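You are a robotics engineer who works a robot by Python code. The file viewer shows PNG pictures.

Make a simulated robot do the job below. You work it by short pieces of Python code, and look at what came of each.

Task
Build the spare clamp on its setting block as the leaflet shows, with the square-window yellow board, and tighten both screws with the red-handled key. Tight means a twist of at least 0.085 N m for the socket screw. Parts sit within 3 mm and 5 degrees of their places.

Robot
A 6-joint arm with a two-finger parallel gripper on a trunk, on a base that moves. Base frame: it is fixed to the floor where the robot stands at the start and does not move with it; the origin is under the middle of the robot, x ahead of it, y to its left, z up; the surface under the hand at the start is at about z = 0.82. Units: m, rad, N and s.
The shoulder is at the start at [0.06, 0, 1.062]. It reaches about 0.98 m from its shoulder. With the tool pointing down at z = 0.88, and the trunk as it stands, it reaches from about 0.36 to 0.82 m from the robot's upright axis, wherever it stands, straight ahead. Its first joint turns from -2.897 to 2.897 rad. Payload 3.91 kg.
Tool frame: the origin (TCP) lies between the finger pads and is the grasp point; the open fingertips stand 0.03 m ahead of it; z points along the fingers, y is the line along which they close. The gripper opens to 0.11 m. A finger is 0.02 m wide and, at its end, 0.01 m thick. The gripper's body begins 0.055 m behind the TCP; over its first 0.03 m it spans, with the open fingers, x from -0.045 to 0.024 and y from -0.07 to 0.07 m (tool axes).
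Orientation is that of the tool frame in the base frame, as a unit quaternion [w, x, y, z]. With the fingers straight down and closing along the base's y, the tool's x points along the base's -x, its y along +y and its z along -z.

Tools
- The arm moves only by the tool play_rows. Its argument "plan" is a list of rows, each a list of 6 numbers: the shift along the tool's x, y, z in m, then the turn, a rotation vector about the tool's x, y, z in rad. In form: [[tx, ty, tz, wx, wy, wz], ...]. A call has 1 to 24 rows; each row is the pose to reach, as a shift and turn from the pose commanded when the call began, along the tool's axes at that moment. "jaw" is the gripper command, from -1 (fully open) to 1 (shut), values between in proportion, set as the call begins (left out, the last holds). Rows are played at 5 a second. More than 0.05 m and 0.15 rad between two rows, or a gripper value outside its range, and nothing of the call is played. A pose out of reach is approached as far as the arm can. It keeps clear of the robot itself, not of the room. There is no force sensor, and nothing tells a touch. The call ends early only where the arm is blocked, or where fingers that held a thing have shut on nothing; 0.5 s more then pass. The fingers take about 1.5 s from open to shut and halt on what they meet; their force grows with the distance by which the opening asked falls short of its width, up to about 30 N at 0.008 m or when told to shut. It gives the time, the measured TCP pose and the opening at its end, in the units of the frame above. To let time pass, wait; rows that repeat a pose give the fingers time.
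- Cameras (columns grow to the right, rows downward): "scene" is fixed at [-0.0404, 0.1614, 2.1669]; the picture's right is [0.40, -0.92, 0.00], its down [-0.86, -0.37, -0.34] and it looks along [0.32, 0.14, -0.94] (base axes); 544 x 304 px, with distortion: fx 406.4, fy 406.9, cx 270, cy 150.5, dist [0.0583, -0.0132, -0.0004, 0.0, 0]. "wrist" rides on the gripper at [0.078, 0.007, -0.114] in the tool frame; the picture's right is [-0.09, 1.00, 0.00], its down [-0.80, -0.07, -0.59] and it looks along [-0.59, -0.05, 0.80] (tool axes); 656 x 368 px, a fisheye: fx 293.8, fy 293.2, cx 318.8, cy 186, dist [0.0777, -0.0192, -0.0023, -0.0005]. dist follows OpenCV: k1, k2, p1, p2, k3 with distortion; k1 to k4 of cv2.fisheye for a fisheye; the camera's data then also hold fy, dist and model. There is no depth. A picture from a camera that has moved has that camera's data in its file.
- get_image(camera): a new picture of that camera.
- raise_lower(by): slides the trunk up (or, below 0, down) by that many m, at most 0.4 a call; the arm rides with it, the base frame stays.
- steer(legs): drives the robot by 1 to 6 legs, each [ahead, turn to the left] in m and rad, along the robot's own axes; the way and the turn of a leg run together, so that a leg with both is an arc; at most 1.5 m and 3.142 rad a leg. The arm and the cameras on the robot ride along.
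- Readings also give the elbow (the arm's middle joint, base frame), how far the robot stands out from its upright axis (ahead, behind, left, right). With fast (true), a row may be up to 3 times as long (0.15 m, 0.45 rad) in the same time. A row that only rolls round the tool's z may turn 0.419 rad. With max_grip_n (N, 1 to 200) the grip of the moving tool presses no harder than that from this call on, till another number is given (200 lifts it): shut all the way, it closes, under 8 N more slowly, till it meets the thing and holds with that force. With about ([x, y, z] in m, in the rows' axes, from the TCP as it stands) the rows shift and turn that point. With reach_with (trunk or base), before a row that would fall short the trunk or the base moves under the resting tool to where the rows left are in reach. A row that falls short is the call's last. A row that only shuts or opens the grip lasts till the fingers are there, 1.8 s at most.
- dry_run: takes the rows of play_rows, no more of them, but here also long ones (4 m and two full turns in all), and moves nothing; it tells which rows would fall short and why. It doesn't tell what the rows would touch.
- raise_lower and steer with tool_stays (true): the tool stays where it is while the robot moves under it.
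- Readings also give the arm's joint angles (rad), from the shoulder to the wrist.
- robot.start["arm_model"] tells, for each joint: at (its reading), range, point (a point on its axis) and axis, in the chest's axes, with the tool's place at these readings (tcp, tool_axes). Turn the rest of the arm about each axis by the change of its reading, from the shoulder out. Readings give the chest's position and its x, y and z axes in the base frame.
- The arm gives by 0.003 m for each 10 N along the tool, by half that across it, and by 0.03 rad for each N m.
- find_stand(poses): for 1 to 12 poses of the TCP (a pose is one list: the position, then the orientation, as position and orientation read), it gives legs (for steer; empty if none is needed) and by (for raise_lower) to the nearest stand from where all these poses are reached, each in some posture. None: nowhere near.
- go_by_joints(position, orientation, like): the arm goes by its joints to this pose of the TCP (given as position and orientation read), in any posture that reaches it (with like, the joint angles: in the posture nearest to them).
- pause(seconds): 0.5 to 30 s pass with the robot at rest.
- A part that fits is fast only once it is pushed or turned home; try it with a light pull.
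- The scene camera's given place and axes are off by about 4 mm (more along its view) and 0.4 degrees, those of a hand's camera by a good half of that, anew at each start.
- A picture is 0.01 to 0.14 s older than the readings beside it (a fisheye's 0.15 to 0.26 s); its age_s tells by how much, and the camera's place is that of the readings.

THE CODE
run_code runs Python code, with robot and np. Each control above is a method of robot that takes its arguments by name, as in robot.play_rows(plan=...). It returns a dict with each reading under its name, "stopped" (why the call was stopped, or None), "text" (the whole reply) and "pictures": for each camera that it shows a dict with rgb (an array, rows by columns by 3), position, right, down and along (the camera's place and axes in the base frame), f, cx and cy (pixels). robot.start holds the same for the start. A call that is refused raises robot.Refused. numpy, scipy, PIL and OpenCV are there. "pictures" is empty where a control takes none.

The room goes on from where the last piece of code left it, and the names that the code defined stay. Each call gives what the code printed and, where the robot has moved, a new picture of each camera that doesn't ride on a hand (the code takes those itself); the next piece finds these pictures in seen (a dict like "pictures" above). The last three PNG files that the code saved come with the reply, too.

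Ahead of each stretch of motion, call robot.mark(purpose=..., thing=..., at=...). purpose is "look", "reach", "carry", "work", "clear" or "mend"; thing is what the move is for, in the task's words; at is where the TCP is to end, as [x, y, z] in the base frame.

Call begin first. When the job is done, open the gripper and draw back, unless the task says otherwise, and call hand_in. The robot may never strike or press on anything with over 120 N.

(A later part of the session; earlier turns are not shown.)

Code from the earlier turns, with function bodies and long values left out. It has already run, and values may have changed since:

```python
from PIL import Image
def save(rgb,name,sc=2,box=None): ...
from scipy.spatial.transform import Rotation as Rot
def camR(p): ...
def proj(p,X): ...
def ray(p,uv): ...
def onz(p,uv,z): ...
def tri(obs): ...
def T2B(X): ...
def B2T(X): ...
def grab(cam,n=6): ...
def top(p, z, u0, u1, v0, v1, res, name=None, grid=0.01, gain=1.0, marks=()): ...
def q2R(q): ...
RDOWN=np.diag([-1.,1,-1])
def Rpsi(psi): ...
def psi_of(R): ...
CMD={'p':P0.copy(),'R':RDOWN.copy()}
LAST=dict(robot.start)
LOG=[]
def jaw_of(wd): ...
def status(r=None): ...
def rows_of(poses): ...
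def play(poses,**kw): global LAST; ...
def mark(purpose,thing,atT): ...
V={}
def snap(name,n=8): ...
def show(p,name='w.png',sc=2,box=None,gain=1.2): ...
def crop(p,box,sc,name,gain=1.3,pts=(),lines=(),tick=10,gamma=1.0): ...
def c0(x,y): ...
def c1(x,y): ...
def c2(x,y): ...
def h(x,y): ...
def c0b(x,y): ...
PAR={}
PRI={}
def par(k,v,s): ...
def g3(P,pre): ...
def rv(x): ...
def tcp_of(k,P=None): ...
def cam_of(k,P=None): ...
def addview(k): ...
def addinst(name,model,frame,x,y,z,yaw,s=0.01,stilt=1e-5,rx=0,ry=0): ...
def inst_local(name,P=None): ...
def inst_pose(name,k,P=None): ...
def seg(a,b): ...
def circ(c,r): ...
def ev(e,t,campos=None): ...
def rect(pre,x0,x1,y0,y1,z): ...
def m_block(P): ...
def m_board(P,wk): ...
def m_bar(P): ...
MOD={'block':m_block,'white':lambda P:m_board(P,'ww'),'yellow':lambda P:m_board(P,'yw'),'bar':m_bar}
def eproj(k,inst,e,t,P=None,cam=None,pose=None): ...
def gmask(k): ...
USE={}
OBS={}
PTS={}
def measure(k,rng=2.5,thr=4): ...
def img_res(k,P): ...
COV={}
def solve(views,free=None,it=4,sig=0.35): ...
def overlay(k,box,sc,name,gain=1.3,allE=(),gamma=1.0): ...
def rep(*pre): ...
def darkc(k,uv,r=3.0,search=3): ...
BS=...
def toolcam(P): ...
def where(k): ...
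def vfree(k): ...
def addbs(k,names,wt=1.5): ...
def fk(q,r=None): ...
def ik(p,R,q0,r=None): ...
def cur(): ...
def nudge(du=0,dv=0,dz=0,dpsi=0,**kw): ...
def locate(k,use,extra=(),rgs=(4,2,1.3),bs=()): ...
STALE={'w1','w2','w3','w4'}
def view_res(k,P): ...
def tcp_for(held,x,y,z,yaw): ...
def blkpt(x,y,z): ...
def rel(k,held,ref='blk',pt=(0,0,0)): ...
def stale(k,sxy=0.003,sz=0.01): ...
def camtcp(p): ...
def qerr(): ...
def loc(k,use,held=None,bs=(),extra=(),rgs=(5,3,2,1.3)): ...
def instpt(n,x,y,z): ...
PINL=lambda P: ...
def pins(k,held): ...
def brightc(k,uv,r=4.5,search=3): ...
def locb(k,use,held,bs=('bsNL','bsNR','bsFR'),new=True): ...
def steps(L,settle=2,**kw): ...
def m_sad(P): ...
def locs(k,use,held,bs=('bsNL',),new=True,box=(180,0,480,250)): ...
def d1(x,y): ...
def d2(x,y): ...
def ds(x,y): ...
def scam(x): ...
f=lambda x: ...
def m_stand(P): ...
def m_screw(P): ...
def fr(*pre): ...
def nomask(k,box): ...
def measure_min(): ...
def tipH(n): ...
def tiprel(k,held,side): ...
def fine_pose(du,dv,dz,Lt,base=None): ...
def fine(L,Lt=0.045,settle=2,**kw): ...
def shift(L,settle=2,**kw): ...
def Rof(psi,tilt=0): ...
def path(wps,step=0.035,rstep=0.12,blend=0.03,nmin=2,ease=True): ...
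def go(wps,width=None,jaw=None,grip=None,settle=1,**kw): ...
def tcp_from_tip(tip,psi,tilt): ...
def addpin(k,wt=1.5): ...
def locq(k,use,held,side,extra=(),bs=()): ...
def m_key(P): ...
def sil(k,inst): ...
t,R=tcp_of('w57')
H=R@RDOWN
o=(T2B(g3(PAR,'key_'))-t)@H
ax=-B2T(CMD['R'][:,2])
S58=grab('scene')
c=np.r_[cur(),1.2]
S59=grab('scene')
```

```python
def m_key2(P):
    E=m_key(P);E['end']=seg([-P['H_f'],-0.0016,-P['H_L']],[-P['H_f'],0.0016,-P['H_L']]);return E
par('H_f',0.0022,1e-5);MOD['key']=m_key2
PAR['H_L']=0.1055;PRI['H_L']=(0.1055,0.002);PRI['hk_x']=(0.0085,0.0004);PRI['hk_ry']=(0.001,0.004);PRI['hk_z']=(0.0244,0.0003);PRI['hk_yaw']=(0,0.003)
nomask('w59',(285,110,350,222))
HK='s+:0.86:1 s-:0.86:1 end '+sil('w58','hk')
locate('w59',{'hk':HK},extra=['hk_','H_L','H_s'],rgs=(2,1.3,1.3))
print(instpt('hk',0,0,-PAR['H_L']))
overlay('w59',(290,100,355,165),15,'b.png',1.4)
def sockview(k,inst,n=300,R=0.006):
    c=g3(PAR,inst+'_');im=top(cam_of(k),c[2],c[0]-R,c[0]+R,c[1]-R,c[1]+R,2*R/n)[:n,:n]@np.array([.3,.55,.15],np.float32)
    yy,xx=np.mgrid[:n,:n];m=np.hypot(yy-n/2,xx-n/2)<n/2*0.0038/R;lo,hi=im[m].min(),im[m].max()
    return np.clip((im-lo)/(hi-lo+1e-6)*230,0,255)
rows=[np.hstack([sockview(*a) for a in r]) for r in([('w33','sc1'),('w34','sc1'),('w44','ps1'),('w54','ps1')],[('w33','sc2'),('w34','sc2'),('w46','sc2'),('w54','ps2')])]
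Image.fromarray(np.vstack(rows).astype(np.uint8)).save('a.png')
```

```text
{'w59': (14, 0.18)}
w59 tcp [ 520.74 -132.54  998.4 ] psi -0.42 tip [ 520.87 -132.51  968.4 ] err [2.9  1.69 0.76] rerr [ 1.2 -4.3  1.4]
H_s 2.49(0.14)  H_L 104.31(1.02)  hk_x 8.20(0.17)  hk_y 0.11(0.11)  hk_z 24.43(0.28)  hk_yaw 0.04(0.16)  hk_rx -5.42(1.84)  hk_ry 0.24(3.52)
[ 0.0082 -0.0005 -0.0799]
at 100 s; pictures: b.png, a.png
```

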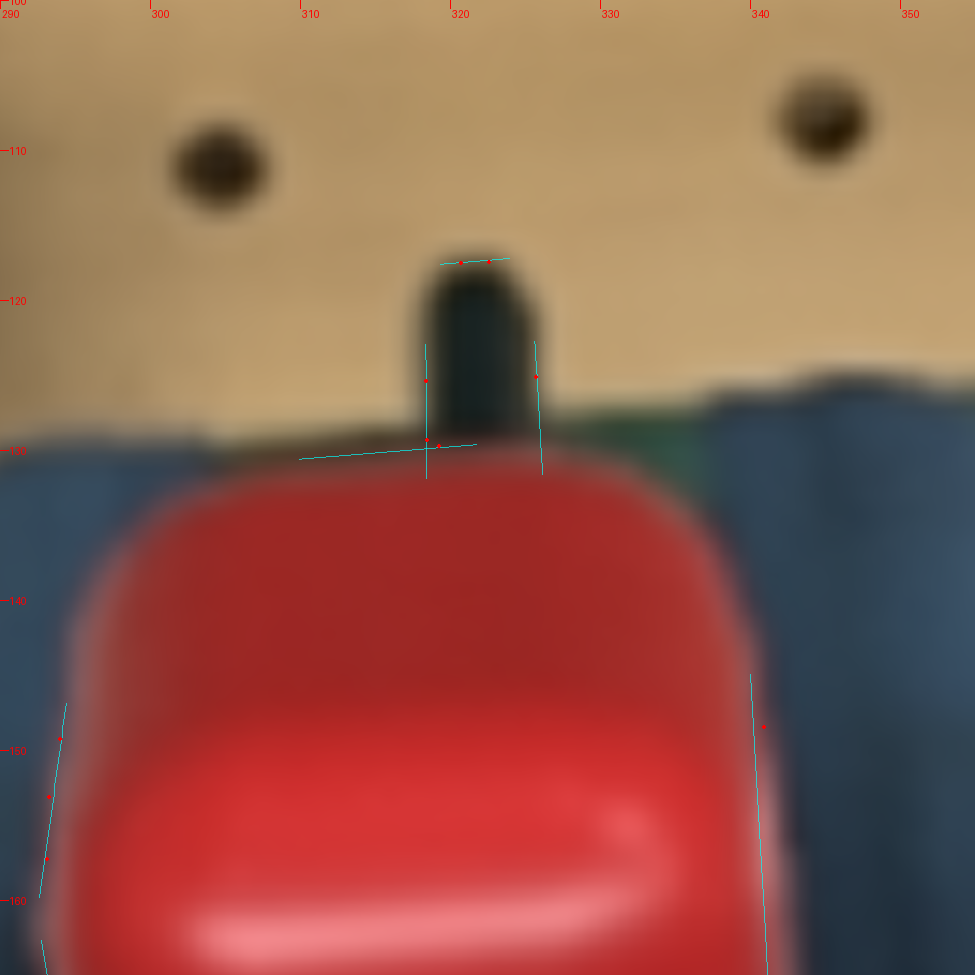

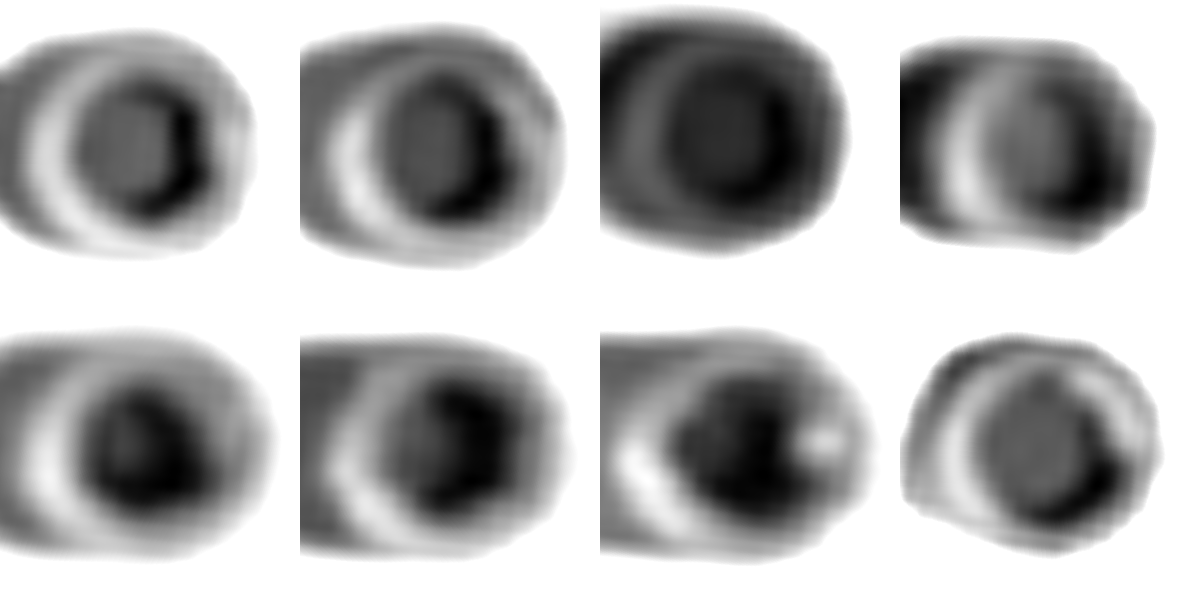

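```python
def ktip(): return instpt('hk',0,0,-PAR['H_L'])
def ktcp(tip,psi): return np.r_[np.array(tip)-rv([0,0,np.radians(psi)])@ktip(),psi]
def kpose(tip,psi):
    q=ktcp(tip,psi);return T2B(q[:3]),Rof(psi,0)
h1=g3(PAR,'ps1_');h2=g3(PAR,'ps2_');print(h1,h2)
for hh,pe in((h1,-150),(h2,-145)):
    ps=[kpose(hh+[0,-0.1,0.04],75),kpose(hh+[0,0,0.03],150)]+[kpose(hh,a) for a in(150,185,150,100,50,0,-50,-100,-130,pe)]
    print(robot.dry_run(plan=rows_of(ps))['text'])
print(LAST['text'])
```

```text
[0.4973 0.1274 0.8774] [0.4979 0.1839 0.8786]
would fall short: row 4, 5 (row 4: joint 6 at its end (1 is at the shoulder); short by 0.001 m and 0.349 rad; another posture of the arm reaches the last pose; with reach_with the robot looks for a place from which the rows are in reach)
would fall short: row 4, 5 (row 4: joint 6 at its end (1 is at the shoulder); short by 0.002 m and 0.454 rad; another posture of the arm reaches the last pose; with reach_with the robot looks for a place from which the rows are in reach)
clock: 99.7
position: [0.5332, 0.0666, 0.9984]
orientation: [0.002, -0.182, 0.983, 0.001]
gripper_width: 0.0154
joint angles: [-0.138, 0.361, 0.0, 1.943, 0.005, 0.836, -0.232]
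elbow: [0.2367, 0.0235, 1.4213]
joints allow a turn about the tool's z of: [3.142, -2.793]
trunk travel left (down, up): [-0.487, 0.123]
robot x, y, heading: [0.0017, -0.0027, -0.002]
stands out: [0.584, 0.26, 0.273, 0.263]
chest position: [0.0002, -0.0006, 1.0622]
chest axes: [[1.0, 0.0, -0.0002], [0.0, 1.0, 0.0], [0.0002, 0.0, 1.0]]
at 100 s; pictures: scene
```

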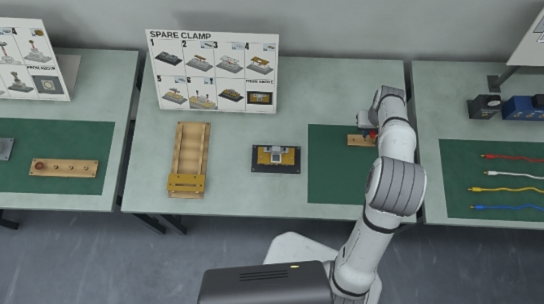

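```python
def rows_of(poses):
    out=[];prev=np.zeros(3)
    for p,R in poses:
        w_=Rot.from_matrix(CMD['R'].T@R).as_rotvec();n=np.linalg.norm(w_)
        if n>1e-6:
            alt=w_*(1-2*np.pi/n)
            if np.linalg.norm(alt-prev)<np.linalg.norm(w_-prev):w_=alt
        prev=w_;out.append(list(map(float,np.r_[CMD['R'].T@(p-CMD['p']),w_])))
    return out
h1=np.array([0.4976,0.1277,0.8776])
tg=ktcp(h1+[0,0.001,0.007],149.5);print(tg)
mark('carry','red-handled key',ktcp(h1,149.5))
c=cur()
go([tg+[0,0,0.035,-4],tg],settle=3,step=0.035,rstep=0.148,blend=0.015);qerr()
snap('w60',12);addview('w60');USE['w60']={'hk':HK}
show(V['w60']);overlay('w60',(210,20,440,200),6,'a.png',1.2,allE=['blk','qyb','psad','ps1','ps2'])
crop(V['w60'],(300,95,345,135),22,'c.png',1.6,gamma=0.7)
```

```text
[  0.5044   0.1242   0.9645 149.5   ]
t 104.6 stop None pT [0.5055 0.1223 0.9641] psi 149.20 zax [ 0.0018 -0.0009] w 0.0154 err_mm [ 1.1 -1.9 -0.4] rerr [-0.0009 -0.0018 -0.0053] q [-0.682, 0.403, 0.0, 1.991, 0.0, 0.744, -2.295]
fk [ 0.7 -3.4  0.2] q-qc [ 7.4 -2.5  0.   3.3 -0.1 -4.1 -1.7]
at 105 s; pictures: scene, w.png, a.png, c.png
```

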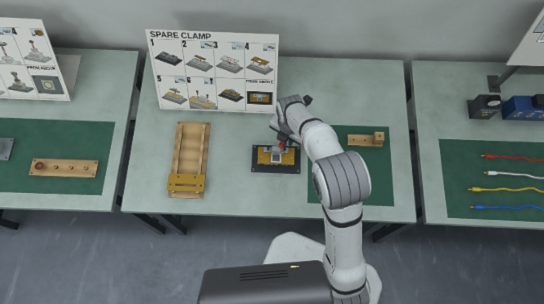

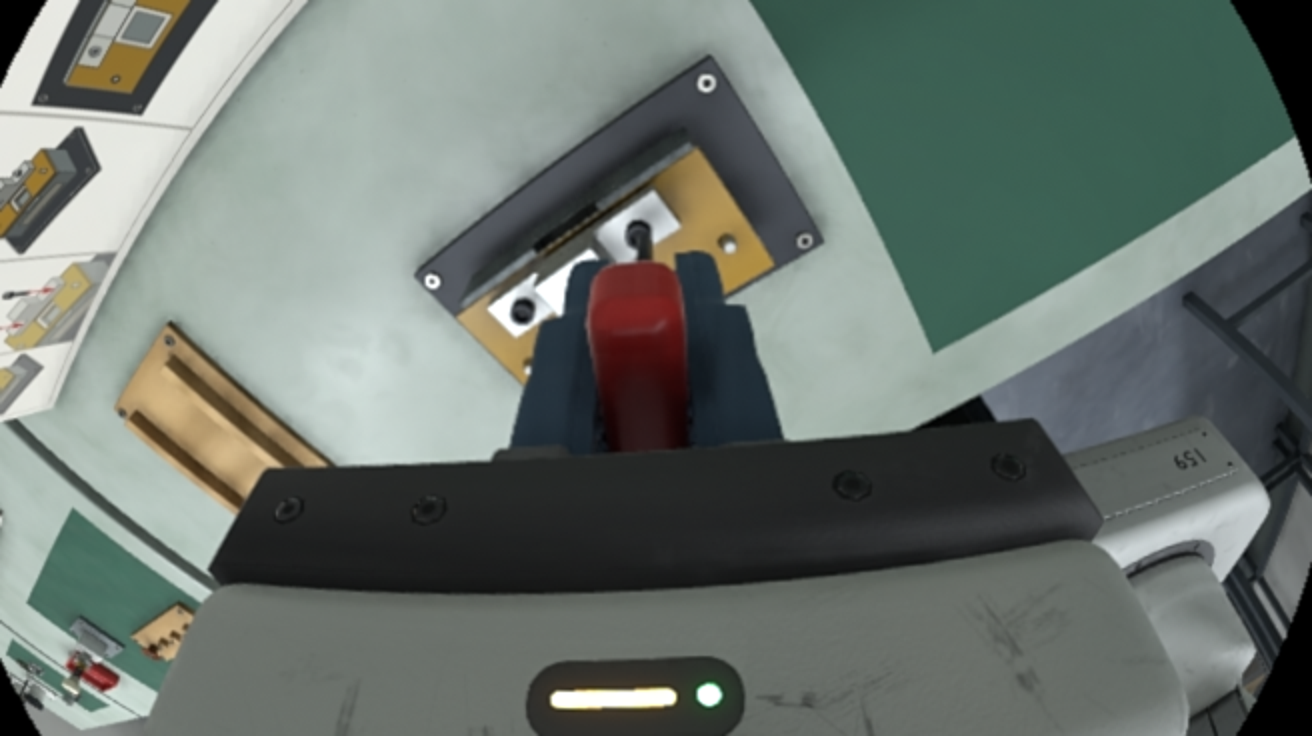

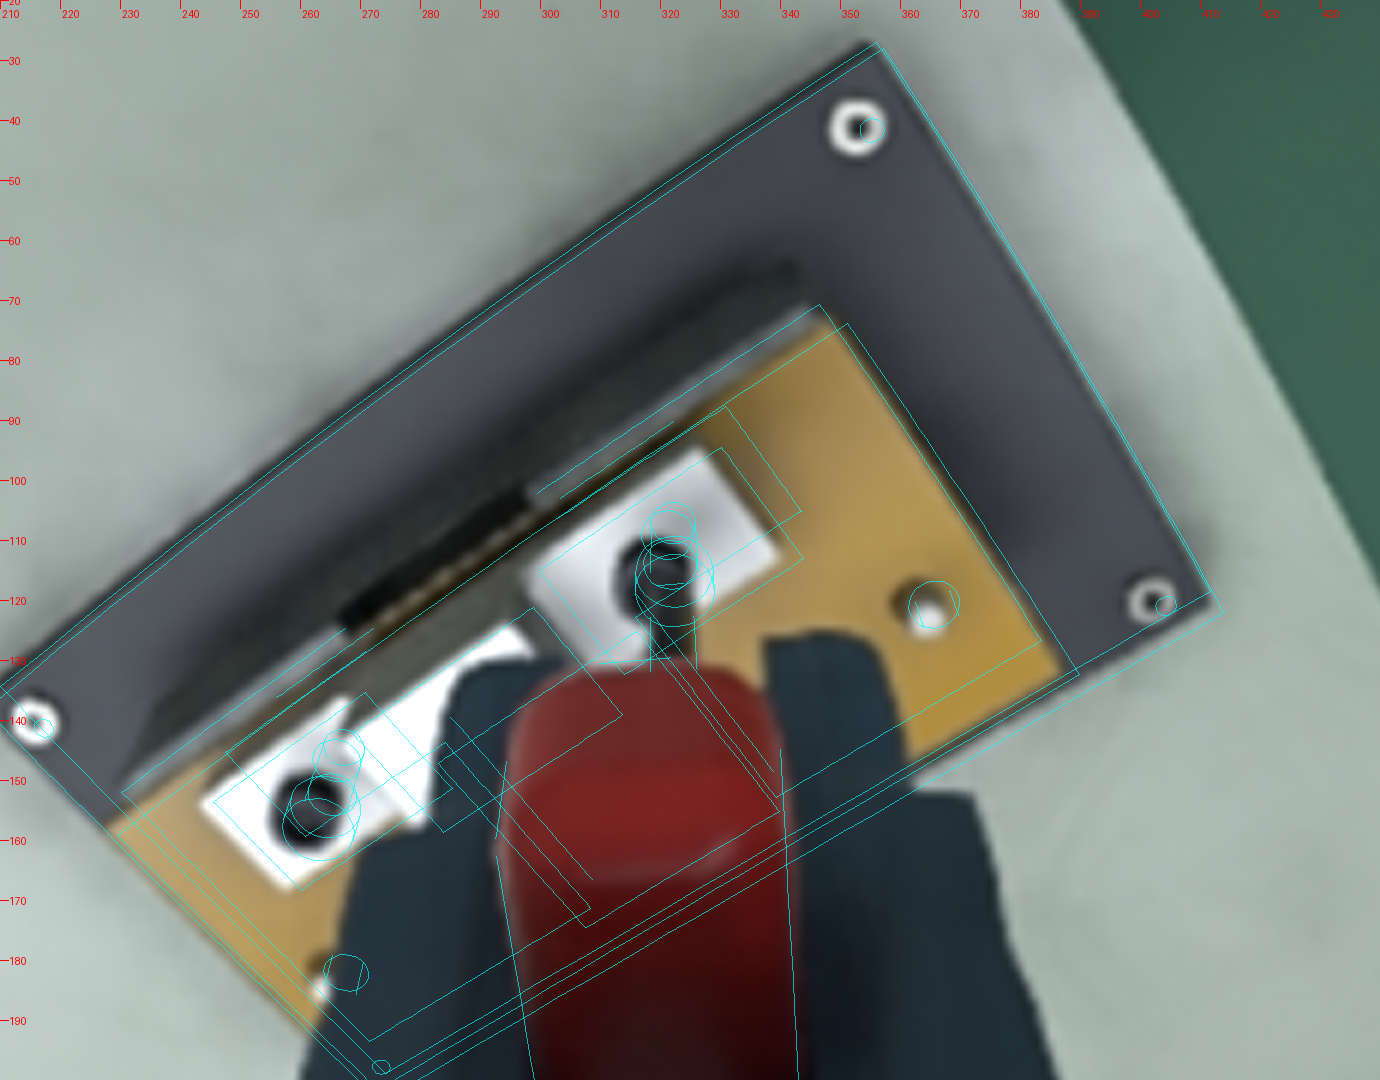

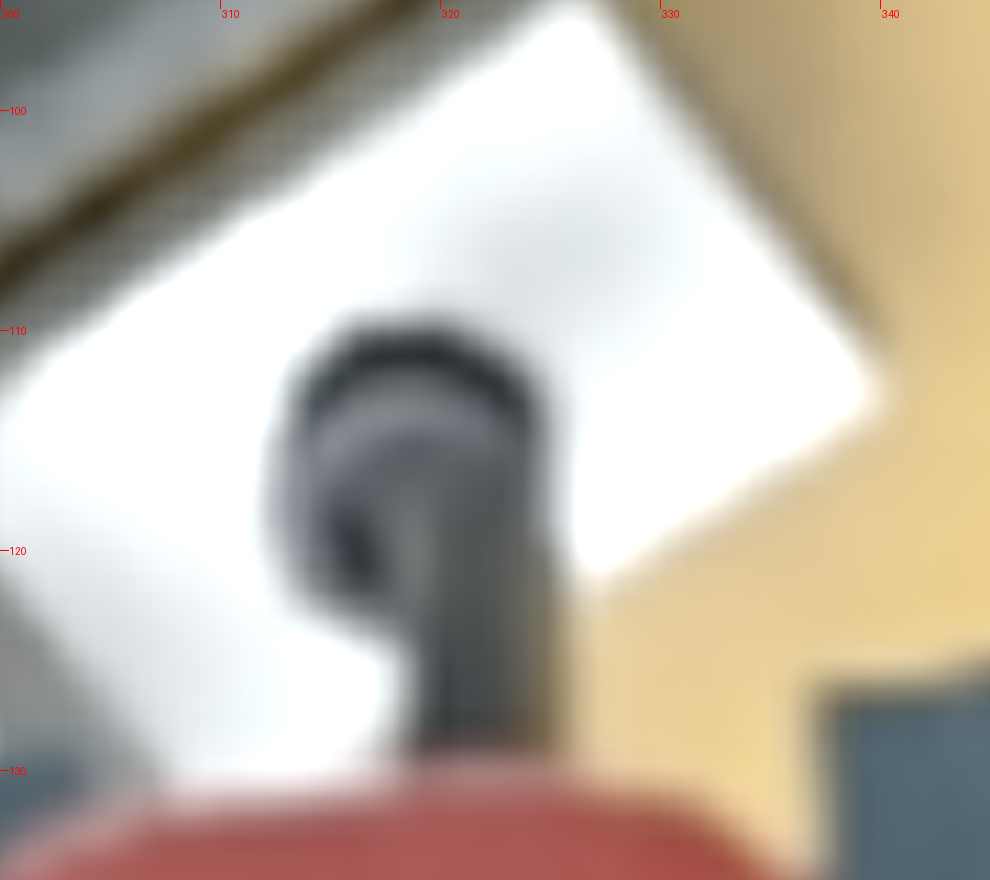

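```python
PINR=lambda P:[P['pin_x'],-P['pin_y'],P['pin_h']]
def kmask(k):
    m=gmask(k);m[126:230,288:348]=1;m[115:131,315:328]=1
def addpin(k,wt=1.5,fn=None):
    fn=fn or PINL
    o,R=inst_pose('blk',k);X=o+R@np.array(fn(PAR));uv=proj(cam_of(k),X);m=brightc(k,uv,0.0021*300/np.linalg.norm(X-cam_of(k)['position']),2);print('pin',np.round(m-uv,2));PTS.setdefault(k,[]).append(('blk',fn,m,wt))
def scr_edges(k,inst):
    o,R=inst_pose(inst,k);cl=(cam_of(k)['position']-o)@R;a=np.arctan2(cl[1],cl[0])/2/np.pi
    return 'top:%.3f:%.3f top:%.3f:%.3f bot:%.3f:%.3f'%(a+0.24,a+0.5,a+0.5,a+0.76,a-0.25,a+0.25)
kmask('w60');stale('w60',0.002,0.003)
UA={'blk':'QF PL PN','qyb':'oL oN','psad':'eL eR nL:0.3:1 fL nR:0.5:1 fR'}
locate('w60',UA,rgs=(5,4,3,2));addbs('w60',['bsFR','bsFL','bsNR']);addpin('w60',0.8,PINR)
USE['w60']['ps1']=scr_edges('w60','ps1');USE['w60']['ps2']=scr_edges('w60','ps2')
addpin('w54',0.8,PINR)
for n in('ps1','ps2'):
    for a in'xy':PRI[n+'_'+a]=(PAR[n+'_'+a],0.003)
    PRI[n+'_z']=(0.8776,0.0005)
STALE.discard('w60')
for a in 'xyz':PRI['w60_'+a]=(0,0.0007);PRI['w60_r'+a]=(0,0.0018)
BV=['w0','w1','w2','w3','w5','w6','w10','w11','w12','w13','w18','w33','w34','w55','w54','w60']
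freeB=[n for n in PAR if PRI[n][1]>2e-5 and (n.startswith(tuple(v+'_' for v in BV)) or not(n[0]=='w' and n[1].isdigit())) and not n.startswith(('hk_','hs1','hs2','hsad','hwb','hyb','H_','C_L','C_s'))]
for rg in(1.6,1.3):
    for k in('w54','w60'):measure(k,rg)
    print(solve(BV,freeB,it=3))
rep('he_','tab');rep('B_','pin','scr','S_','C_');rep('blk','psad','ps1','ps2','qyb','pbar','stand','key_','K_');where('w54');where('w60')
print(solve(['w59'],fr('hk_','H_L')),ktip())
def krel(k,inst):
    o,R=inst_pose('hk',k);t=B2T(o+R@np.array([0,0,-PAR['H_L']]));d=(t-g3(PAR,inst+'_'))*1000
    print('key tip',np.round(t*1000,2),'tip-head',np.round(d,2));return d
krel('w60','ps1');overlay('w60',(210,20,440,200),6,'a.png',1.2)
```

```text
{'w60': (61, 0.23)}
w60 tcp [504.33 119.77 965.1 ] psi 149.24 tip [504.35 119.76 935.1 ] err [-0.08 -4.39  0.62] rerr [-0.4 -0.6 -4.5]
bsFR [ 1.2 -0.8]
bsFL [ 0.6 -1. ]
bsNR [ 1.  -0.7]
pin [ 1.2 -1. ]
pin [-0.3  0. ]
{'w0': (171, 0.19), 'w1': (349, 0.19), 'w2': (349, 0.18), 'w3': (253, 0.17), 'w5': (252, 0.16), 'w6': (157, 0.18), 'w10': (148, 0.19), 'w11': (161, 0.21), 'w12': (222, 0.18), 'w13': (174, 0.21), 'w18': (102, 0.24), 'w33': (78, 0.17), 'w34': (71, 0.2), 'w55': (106, 0.15), 'w54': (172, 0.19), 'w60': (89, 0.2)}
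{'w0': (171, 0.19), 'w1': (349, 0.19), 'w2': (349, 0.18), 'w3': (253, 0.17), 'w5': (252, 0.16), 'w6': (157, 0.18), 'w10': (148, 0.19), 'w11': (161, 0.21), 'w12': (222, 0.18), 'w13': (174, 0.21), 'w18': (102, 0.24), 'w33': (78, 0.17), 'w34': (71, 0.19), 'w55': (106, 0.16), 'w54': (171, 0.2), 'w60': (87, 0.19)}
he_x -3.31(0.24)  he_rx 2.27(0.79)  he_y -2.09(0.17)  he_ry 0.40(0.82)  he_z 4.48(0.30)  he_rz 0.90(0.91)  tab 819.70(0.29)
B_n -43.00(0.07)  B_f 13.07(0.09)  B_l 59.96(0.07)  B_c 16.44(0.05)  B_pw 8.74(0.07)  B_pl 42.94(0.09)  B_d 7.82(0.08)  B_pz -27.66(0.19)  B_pn -68.96(0.11)  B_pf 31.01(0.11)  B_pL 84.82(0.15)  B_sn -61.20(0.09)  B_sf 23.04(0.12)  B_sl 77.23(0.09)  B_sz -24.52(0.09)  B_sr 1.60(4.00)  pin_x -28.07(0.05)  pin_y 51.06(0.06)  pin_r 2.40(4.00)  scr_y 28.10(0.03)  pin_h 11.30(0.22)  S_w 8.90(0.04)  S_l 41.92(0.09)  S_h 13.44(0.79)  S_hl 13.03(2.00)  S_r 3.00(0.17)  C_r 4.80(0.04)  C_h 5.47(0.24)  C_s 2.90(0.09)  C_L 16.68(0.55)
blk_x 498.52(0.21)  blk_y 156.16(0.23)  blk_z 854.84(0.24)  blk_yaw -0.55(0.05)  pbar_x 498.49(0.22)  pbar_y 156.55(0.36)  pbar_z 854.75(0.65)  pbar_yaw -0.45(0.17)  qyb_x 498.81(0.24)  qyb_y 157.04(0.26)  qyb_z 860.44(0.10)  qyb_yaw 0.01(0.16)  psad_x 497.46(0.22)  psad_y 157.42(0.25)  psad_z 867.66(0.24)  psad_yaw 0.07(0.08)  K_w 20.09(0.05)  K_e 20.07(0.21)  K_pw 14.73(0.14)  K_py -80.10(0.27)  K_ph 44.26(0.60)  K_hr 2.78(0.09)  stand_x 556.64(0.28)  stand_y -114.60(0.33)  stand_z 831.38(0.30)  stand_yaw -0.52(0.10)  ps1_x 497.71(0.23)  ps1_y 128.62(0.26)  ps1_z 877.38(0.26)  ps2_x 498.23(0.23)  ps2_y 184.52(0.27)  ps2_z 877.31(0.33)  key_x 553.56(0.33)  key_y -192.71(0.34)  key_z 937.56(0.34)  key_yaw -0.44(0.14)  key_rx -11.23(8.75)  key_ry -15.00(4.42)
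w54 tcp [499.93 158.9  952.01] psi -90.52 tip [500.05 158.73 922.01] err [ 0.85 -0.01  0.1 ] rerr [-5.7 -4.  -0.4]
w60 tcp [504.3  121.63 964.05] psi 149.25 tip [504.37 121.6  934.05] err [-0.11 -2.53 -0.43] rerr [-1.1 -2.3 -4.4]
{'w59': (14, 0.17)} [ 0.0081 -0.0003 -0.0799]
key tip [497.65 125.98 884.15] tip-head [-0.06 -2.63  6.78]
at 105 s; pictures: a.png
```

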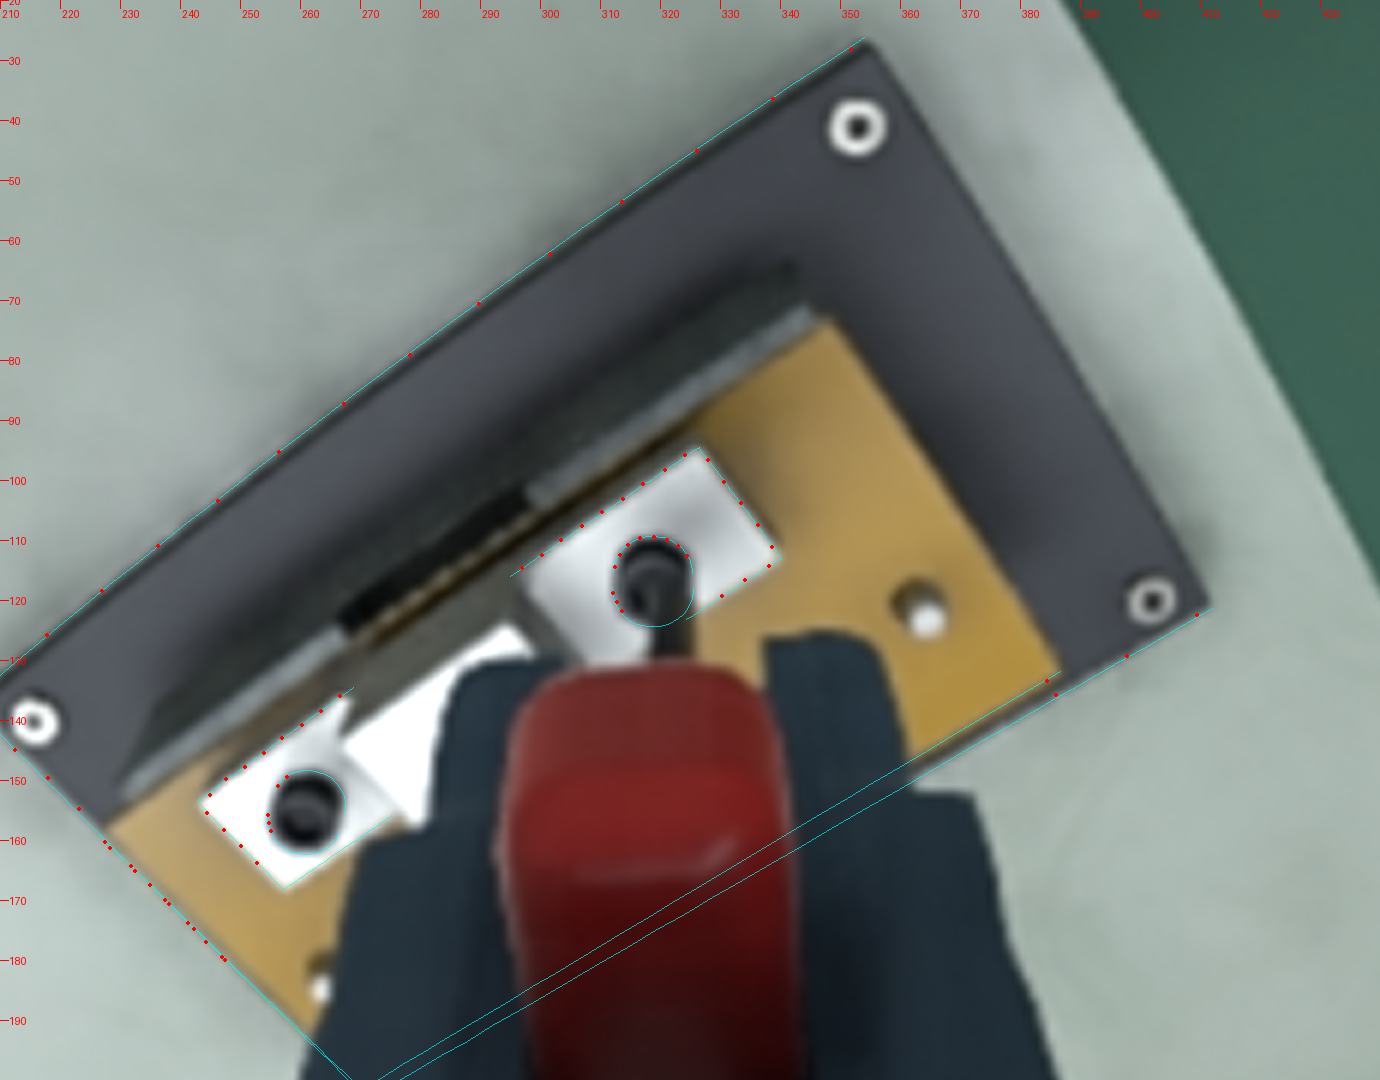

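```python
import io,contextlib
KN=[60]
def kloc(inst,draw=True,fit=True,k=None):
    if k is None: KN[0]+=1;k='w%d'%KN[0];snap(k,10)
    addview(k);stale(k,0.002,0.003);kmask(k);PTS[k]=[];OBS[k]={};USE[k]={};m=gmask(k)
    PRI[k+'_rz']=(0,0.05)
    o,R=inst_pose('blk',k);c=cam_of(k);cl=(c['position']-o)@R
    def vis(fn):
        uv=proj(cam_of(k),o+R@np.array(fn(PAR)));x,y=np.int32(np.round(uv));return 6<x<650 and 6<y<360 and not m[max(0,y-3):y+4,x-3:x+4].any()
    def hidden(fn):
        X=np.array(fn(PAR));Y=X+(cl-X)*(0.005-X[2])/(cl[2]-X[2]);return -0.052<Y[0]<0.017 and abs(Y[1])<0.066
    bs=[n for n in BS if vis(BS[n]) and not hidden(BS[n])]
    with contextlib.redirect_stdout(io.StringIO()):
        for n in bs:
            uv=proj(c,o+R@np.array(BS[n](PAR)));u1=brightc(k,uv,4.3,6);PTS[k].append(('blk',BS[n],darkc(k,u1,2.5,1.5),1.5))
        solve([k],vfree(k),it=6)
        ed=' '.join([('Q' if cl[0]<PAR['B_pn'] else 'P')+'N',('Q' if cl[0]>PAR['B_pf'] else 'P')+'F',('Q' if cl[1]>PAR['B_pL'] else 'P')+'L',('Q' if cl[1]<-PAR['B_pL'] else 'P')+'R'])
        keep=[]
        for e in ed.split():
            E=m_block(PAR)[e];mid=(E[1]+E[2])/2
            if not hidden(lambda P:mid):keep.append(e)
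        use={'blk':' '.join(keep)}
        locate(k,use,rgs=(2,))
        for fn in(PINL,PINR):
            if vis(fn):addpin(k,1.0,fn)
        use['psad']='eL eR nL:0.4:1 fL:0.4:1 nR:0.4:1 fR:0.4:1';use[inst]=scr_edges(k,inst)
        ex=['psad_x','psad_y']+([inst+'_x',inst+'_y'] if fit else [])
        for n in ex+['psad_yaw']:PRI[n]=(PAR[n],0.0007 if n!='psad_yaw' else 0.005)
        locate(k,use,extra=ex,rgs=(2,1.3))
    r=img_res(k,PAR);print(bs,keep,'n',len(r),'rms %.2f'%(1.48*np.median(abs(r))),'sz %.2f'%(COV[k+'_z']*1000));where(k);rep(*ex)
    d=krel(k,inst)
    if draw:
        USE[k]['hk']=HK+' tip';overlay(k,(200,10,450,210),4.5,'a.png',1.1);del USE[k]['hk'];crop(V[k],(298,97,346,137),18,'c.png',1.5,gamma=0.7)
    return d
mark('work','right-hand socket screw',ktcp(g3(PAR,'ps1_')-[0,0,0.003],149.5))
shift([(0,1.5,-2.5),(0,1.5,-4.8)],settle=3)
d=kloc('ps1')
```

```text
t 105.7 stop None pT [0.5054 0.1235 0.9606] psi 149.20 zax [ 0.0036 -0.0018] w 0.0154 err_mm [ 1.  -2.2  0.9] rerr [-0.0017 -0.0036 -0.0053] q [-0.688, 0.412, 0.0, 1.991, -0.002, 0.735, -2.29]
fk [ 0.7 -2.3  0.9] q-qc [ 4.6 -3.1  0.   2.  -1.9 -2.4 -0. ]
['bsNR', 'bsFL', 'bsFR'] ['QF', 'PR'] n 69 rms 0.13 sz 0.32
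w61 tcp [504.73 124.51 959.59] psi 149.22 tip [504.83 124.5  929.59] err [ 0.31 -1.15 -0.09] rerr [-0.4 -3.4 -4.9]
psad_x 497.38(0.16)  psad_y 157.87(0.18)  psad_yaw 0.23(0.14)  ps1_x 497.68(0.18)  ps1_y 129.11(0.20)
key tip [498.16 128.92 879.69] tip-head [ 0.48 -0.19  2.31]
at 106 s; pictures: scene, a.png, c.png
```

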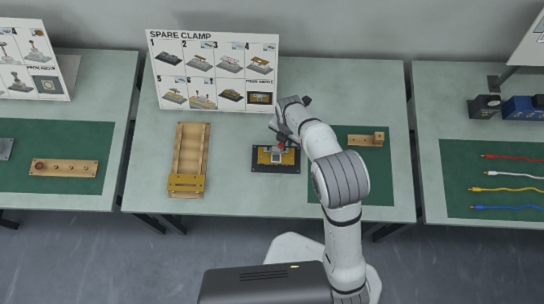

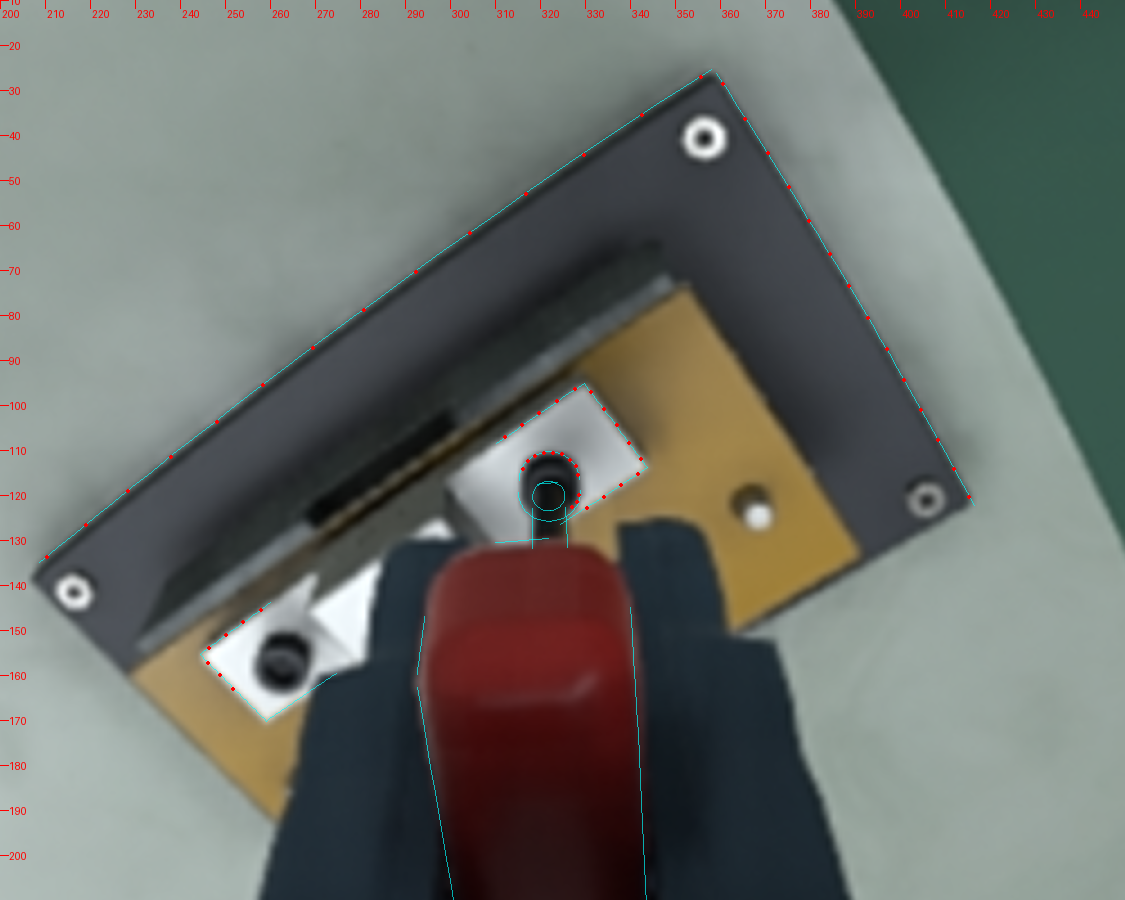

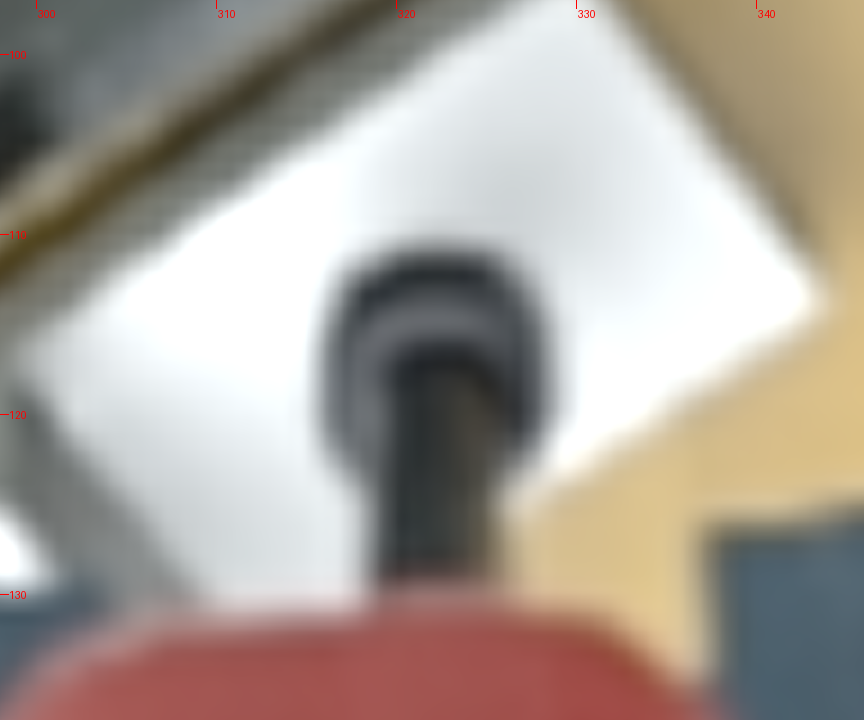

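```python
shift([(-0.3,0,-1.5),(-0.3,0,-3),(-0.3,0,-4.8),(-0.3,0,-6.3)],settle=2)
d=kloc('ps1',fit=False)
```

```text
t 107.0 stop None pT [0.5041 0.1252 0.9576] psi 149.20 zax [ 0.0054 -0.0026] w 0.0154 err_mm [ 0.  -0.5  4.2] rerr [-0.0026 -0.0054 -0.0053] q [-0.689, 0.419, 0.0, 1.991, -0.005, 0.73, -2.285]
fk [ 0.9 -2.3  4.1] q-qc [ 3.9 -7.7  0.  -1.8 -4.8  7.6  4.5]
['bsNR', 'bsFL', 'bsFR'] ['QF', 'PR'] n 68 rms 0.10 sz 0.26
w62 tcp [504.75 125.05 956.69] psi 149.21 tip [504.97 124.97 926.69] err [ 0.64 -0.61  3.31] rerr [-2.4 -7.1 -5. ]
psad_x 497.28(0.12)  psad_y 157.89(0.13)  psad_yaw 0.30(0.14)
key tip [498.49 129.3  876.76] tip-head [ 0.81  0.18 -0.62]
at 107 s; pictures: scene, a.png, c.png
```

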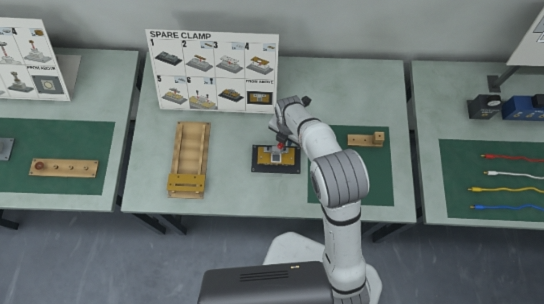

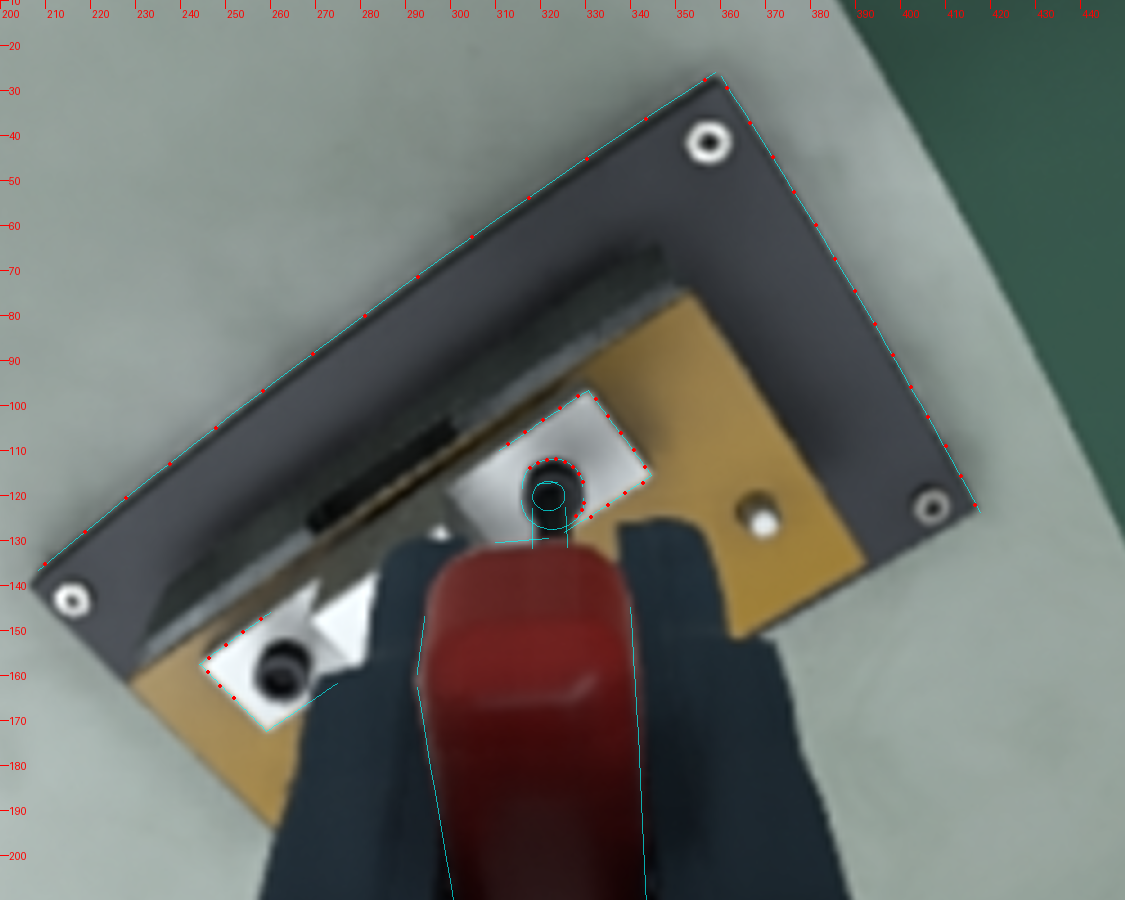

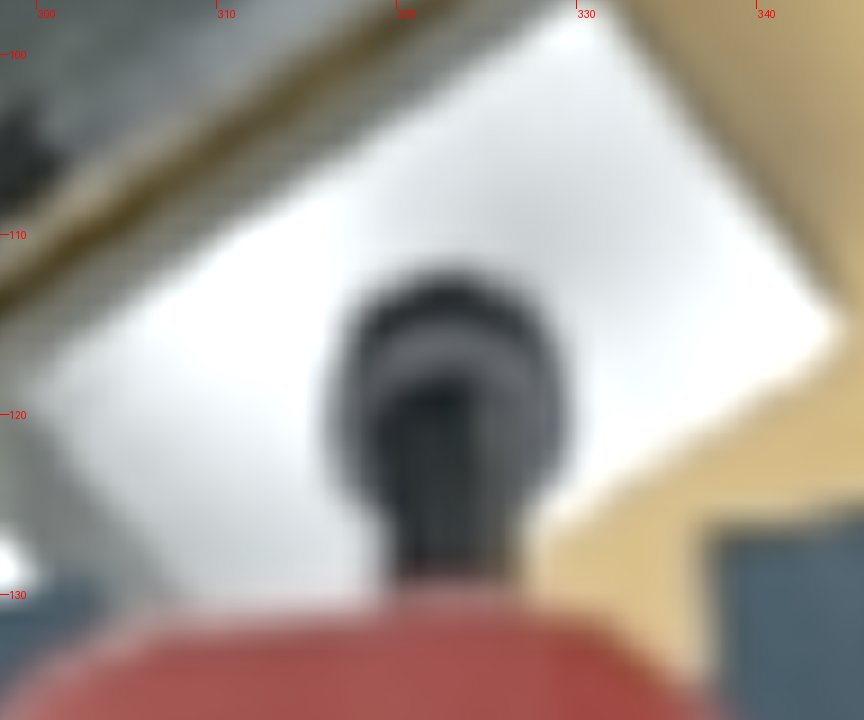

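```python
KX=np.array([0.0087,0.0,0])
def cmd_axis(): 
    c=cur();return c[:3]+rv([0,0,np.radians(c[3])])@KX
def turn(dpsi,dz=0,axis=None,step=15,settle=2,dz0=0,**kw):
    a0=cmd_axis();p0=CMD['psi'];n=int(np.ceil(abs(dpsi)/step-1e-6));v=np.ones(n)
    if n>=3: v=np.r_[0.45,np.ones(n-1),0.55]
    s=np.cumsum(v)/v.sum();ps=[]
    for i,si in enumerate(s):
        a=a0.copy()
        if axis is not None:a[:2]+=(np.array(axis)[:2]-a0[:2])*min(1,(i+1)/2)
        a[2]+=(dz*si+dz0)/1000;psi=p0+dpsi*si
        ps.append((T2B(a-rv([0,0,np.radians(psi)])@KX),Rof(psi,0)))
    ps+=[ps[-1]]*settle;ab=RDOWN@KX
    rows=[]
    for (p,R),row in zip(ps,rows_of(ps)):
        sh=CMD['R'].T@(p+R@ab-CMD['p']-CMD['R']@ab);rows.append([float(x) for x in np.round(sh,6)]+[0.0,0.0,row[5]])
    global LAST
    r=robot.play_rows(plan=rows,about=[float(x) for x in ab],**kw)
    CMD['p'],CMD['R']=ps[-1];CMD['psi']=p0+dpsi;LAST=r;LOG.append((dict(CMD),{k:v for k,v in r.items() if k!='pictures'}));status(r);qerr()
    if r['stopped']:print(r['text'])
    return r
print(cmd_axis(),g3(PAR,'ps1_'))
AX1=np.array([0.4977,0.1297])
try: turn(-90,-0.2,AX1,dz0=0.8)
except robot.Refused as e: print(e)
else: d=kloc('ps1')
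```

```text
[0.4966 0.1301 0.9534] [0.4977 0.1291 0.8774]
row 2 steps farther than a row can; nothing moved
at 107 s; pictures: scene
```

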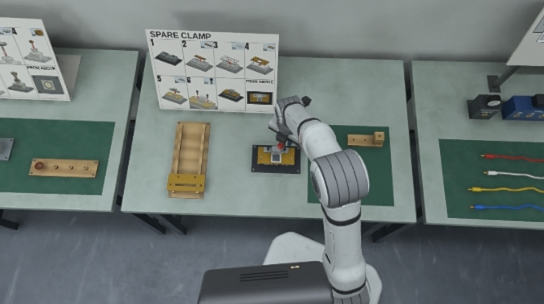

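```python
turn(-90,-0.2,AX1,dz0=0.8,step=8.4)
d=kloc('ps1')
```

```text
t 109.9 stop None pT [0.4938 0.1221 0.9568] psi 59.59 zax [0.0044 0.0057] w 0.0154 err_mm [ 0.5 -0.1  2.8] rerr [ 0.0057 -0.0044  0.0016] q [-0.689, 0.394, 0.0, 2.032, 0.003, 0.709, -0.726]
fk [ 0.3 -1.5  3.9] q-qc [ 4.1 -9.8  0.   2.3  3.   0.8 -7.2]
['bsNL', 'bsFR'] ['PN', 'PF', 'QR'] n 66 rms 0.17 sz 0.26
w63 tcp [493.78 122.17 956.74] psi 59.98 tip [493.95 122.32 926.74] err [ 0.5  -0.03  2.76] rerr [ 5.  -5.4  8.4]
psad_x 497.60(0.21)  psad_y 157.53(0.17)  psad_yaw 0.28(0.27)  ps1_x 497.89(0.17)  ps1_y 128.69(0.18)
key tip [498.57 129.47 876.92] tip-head [ 0.68  0.78 -0.46]
at 110 s; pictures: scene, a.png, c.png
```

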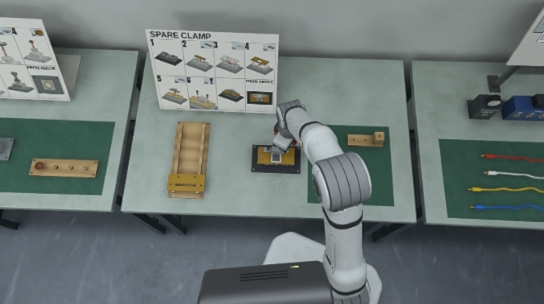

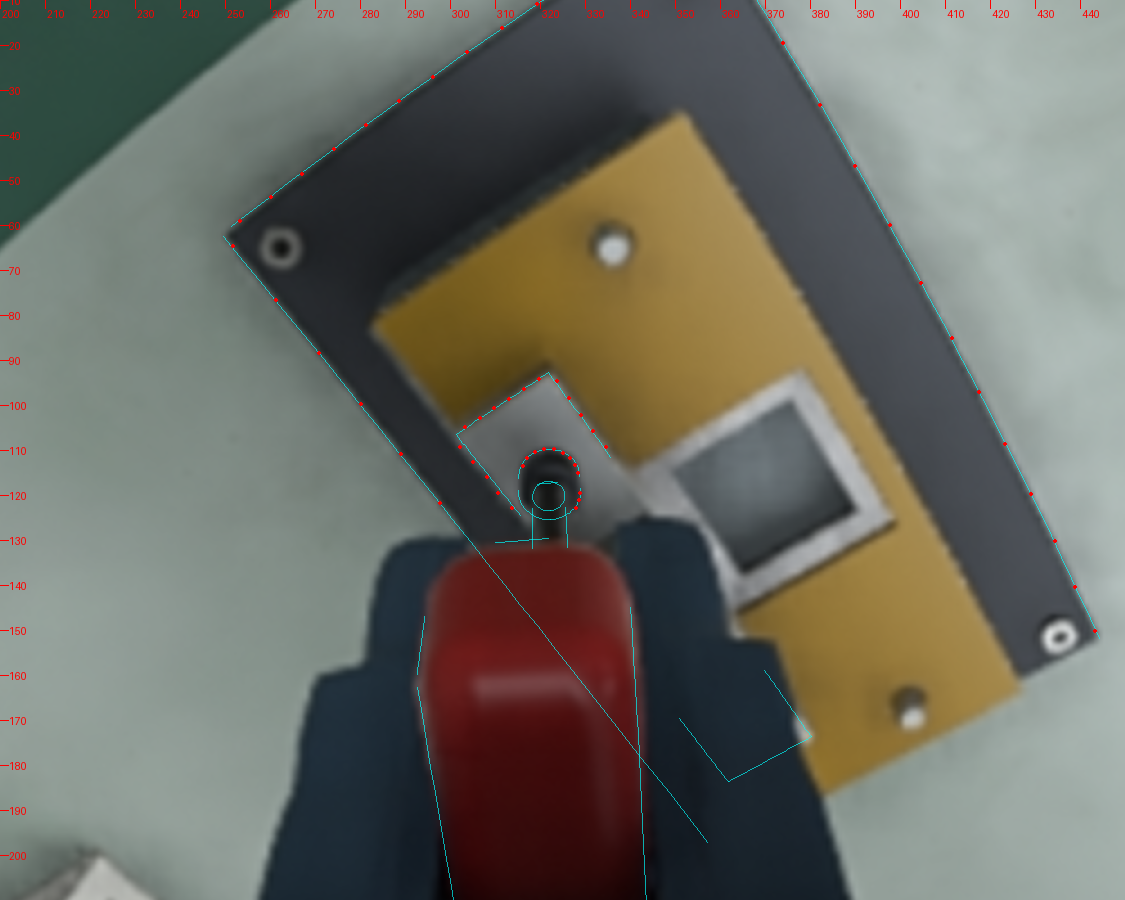

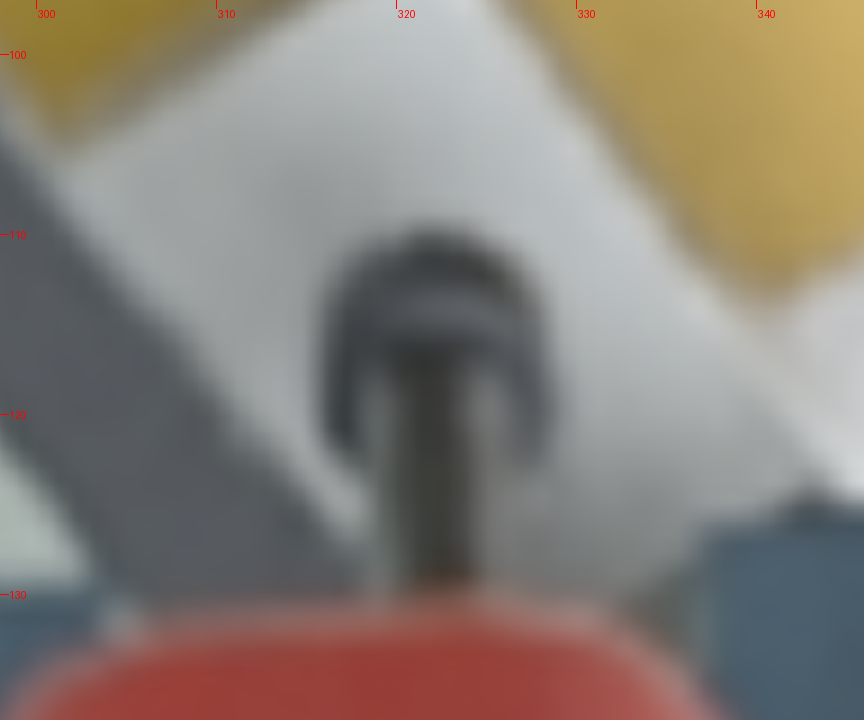

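```python
print(cur(), LAST.keys())
print({k:v for k,v in PAR.items() if k.startswith('ps') or k.startswith('K_') or k.startswith('S_')})
```

```text
[ 0.4933  0.1222  0.954  59.5   ] dict_keys(['stopped', 'text', 'clock', 'position', 'orientation', 'gripper_width', 'joint angles', 'elbow', "joints allow a turn about the tool's z of", 'trunk travel left (down, up)', 'robot x, y, heading', 'stands out', 'chest position', 'chest axes', 'pictures'])
{'S_w': np.float64(0.008902602789123217), 'S_l': np.float64(0.04192399602250539), 'S_h': np.float64(0.013444494530764715), 'S_hl': np.float64(0.0130329795105211), 'S_r': np.float64(0.002997696531291228), 'psad_x': np.float64(0.49759904679806105), 'psad_y': np.float64(0.1575341725871253), 'psad_z': np.float64(0.8676571785478246), 'psad_yaw': np.float64(0.004850490510595989), 'psad_rx': 0.0, 'psad_ry': 0.0, 'K_w': np.float64(0.020092388160340018), 'K_e': np.float64(0.02007447170673633), 'K_pw': np.float64(0.014733211907503797), 'K_py': np.float64(-0.08010407406079514), 'K_ph': np.float64(0.04426339834583135), 'K_hr': np.float64(0.002777913890367908), 'ps1_x': np.float64(0.49788998340543106), 'ps1_y': np.float64(0.12868729306370108), 'ps1_z': np.float64(0.8773766020330764), 'ps1_yaw': -1.5707963267948966, 'ps1_rx': 0.0, 'ps1_ry': 0.0, 'ps2_x': np.float64(0.49823258953138366), 'ps2_y': np.float64(0.1845151525929501), 'ps2_z': np.float64(0.8773091044315635), 'ps2_yaw': -1.5707963267948966, 'ps2_rx': 0.0, 'ps2_ry': 0.0}
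at 110 s; pictures: none, as the robot has not moved
```

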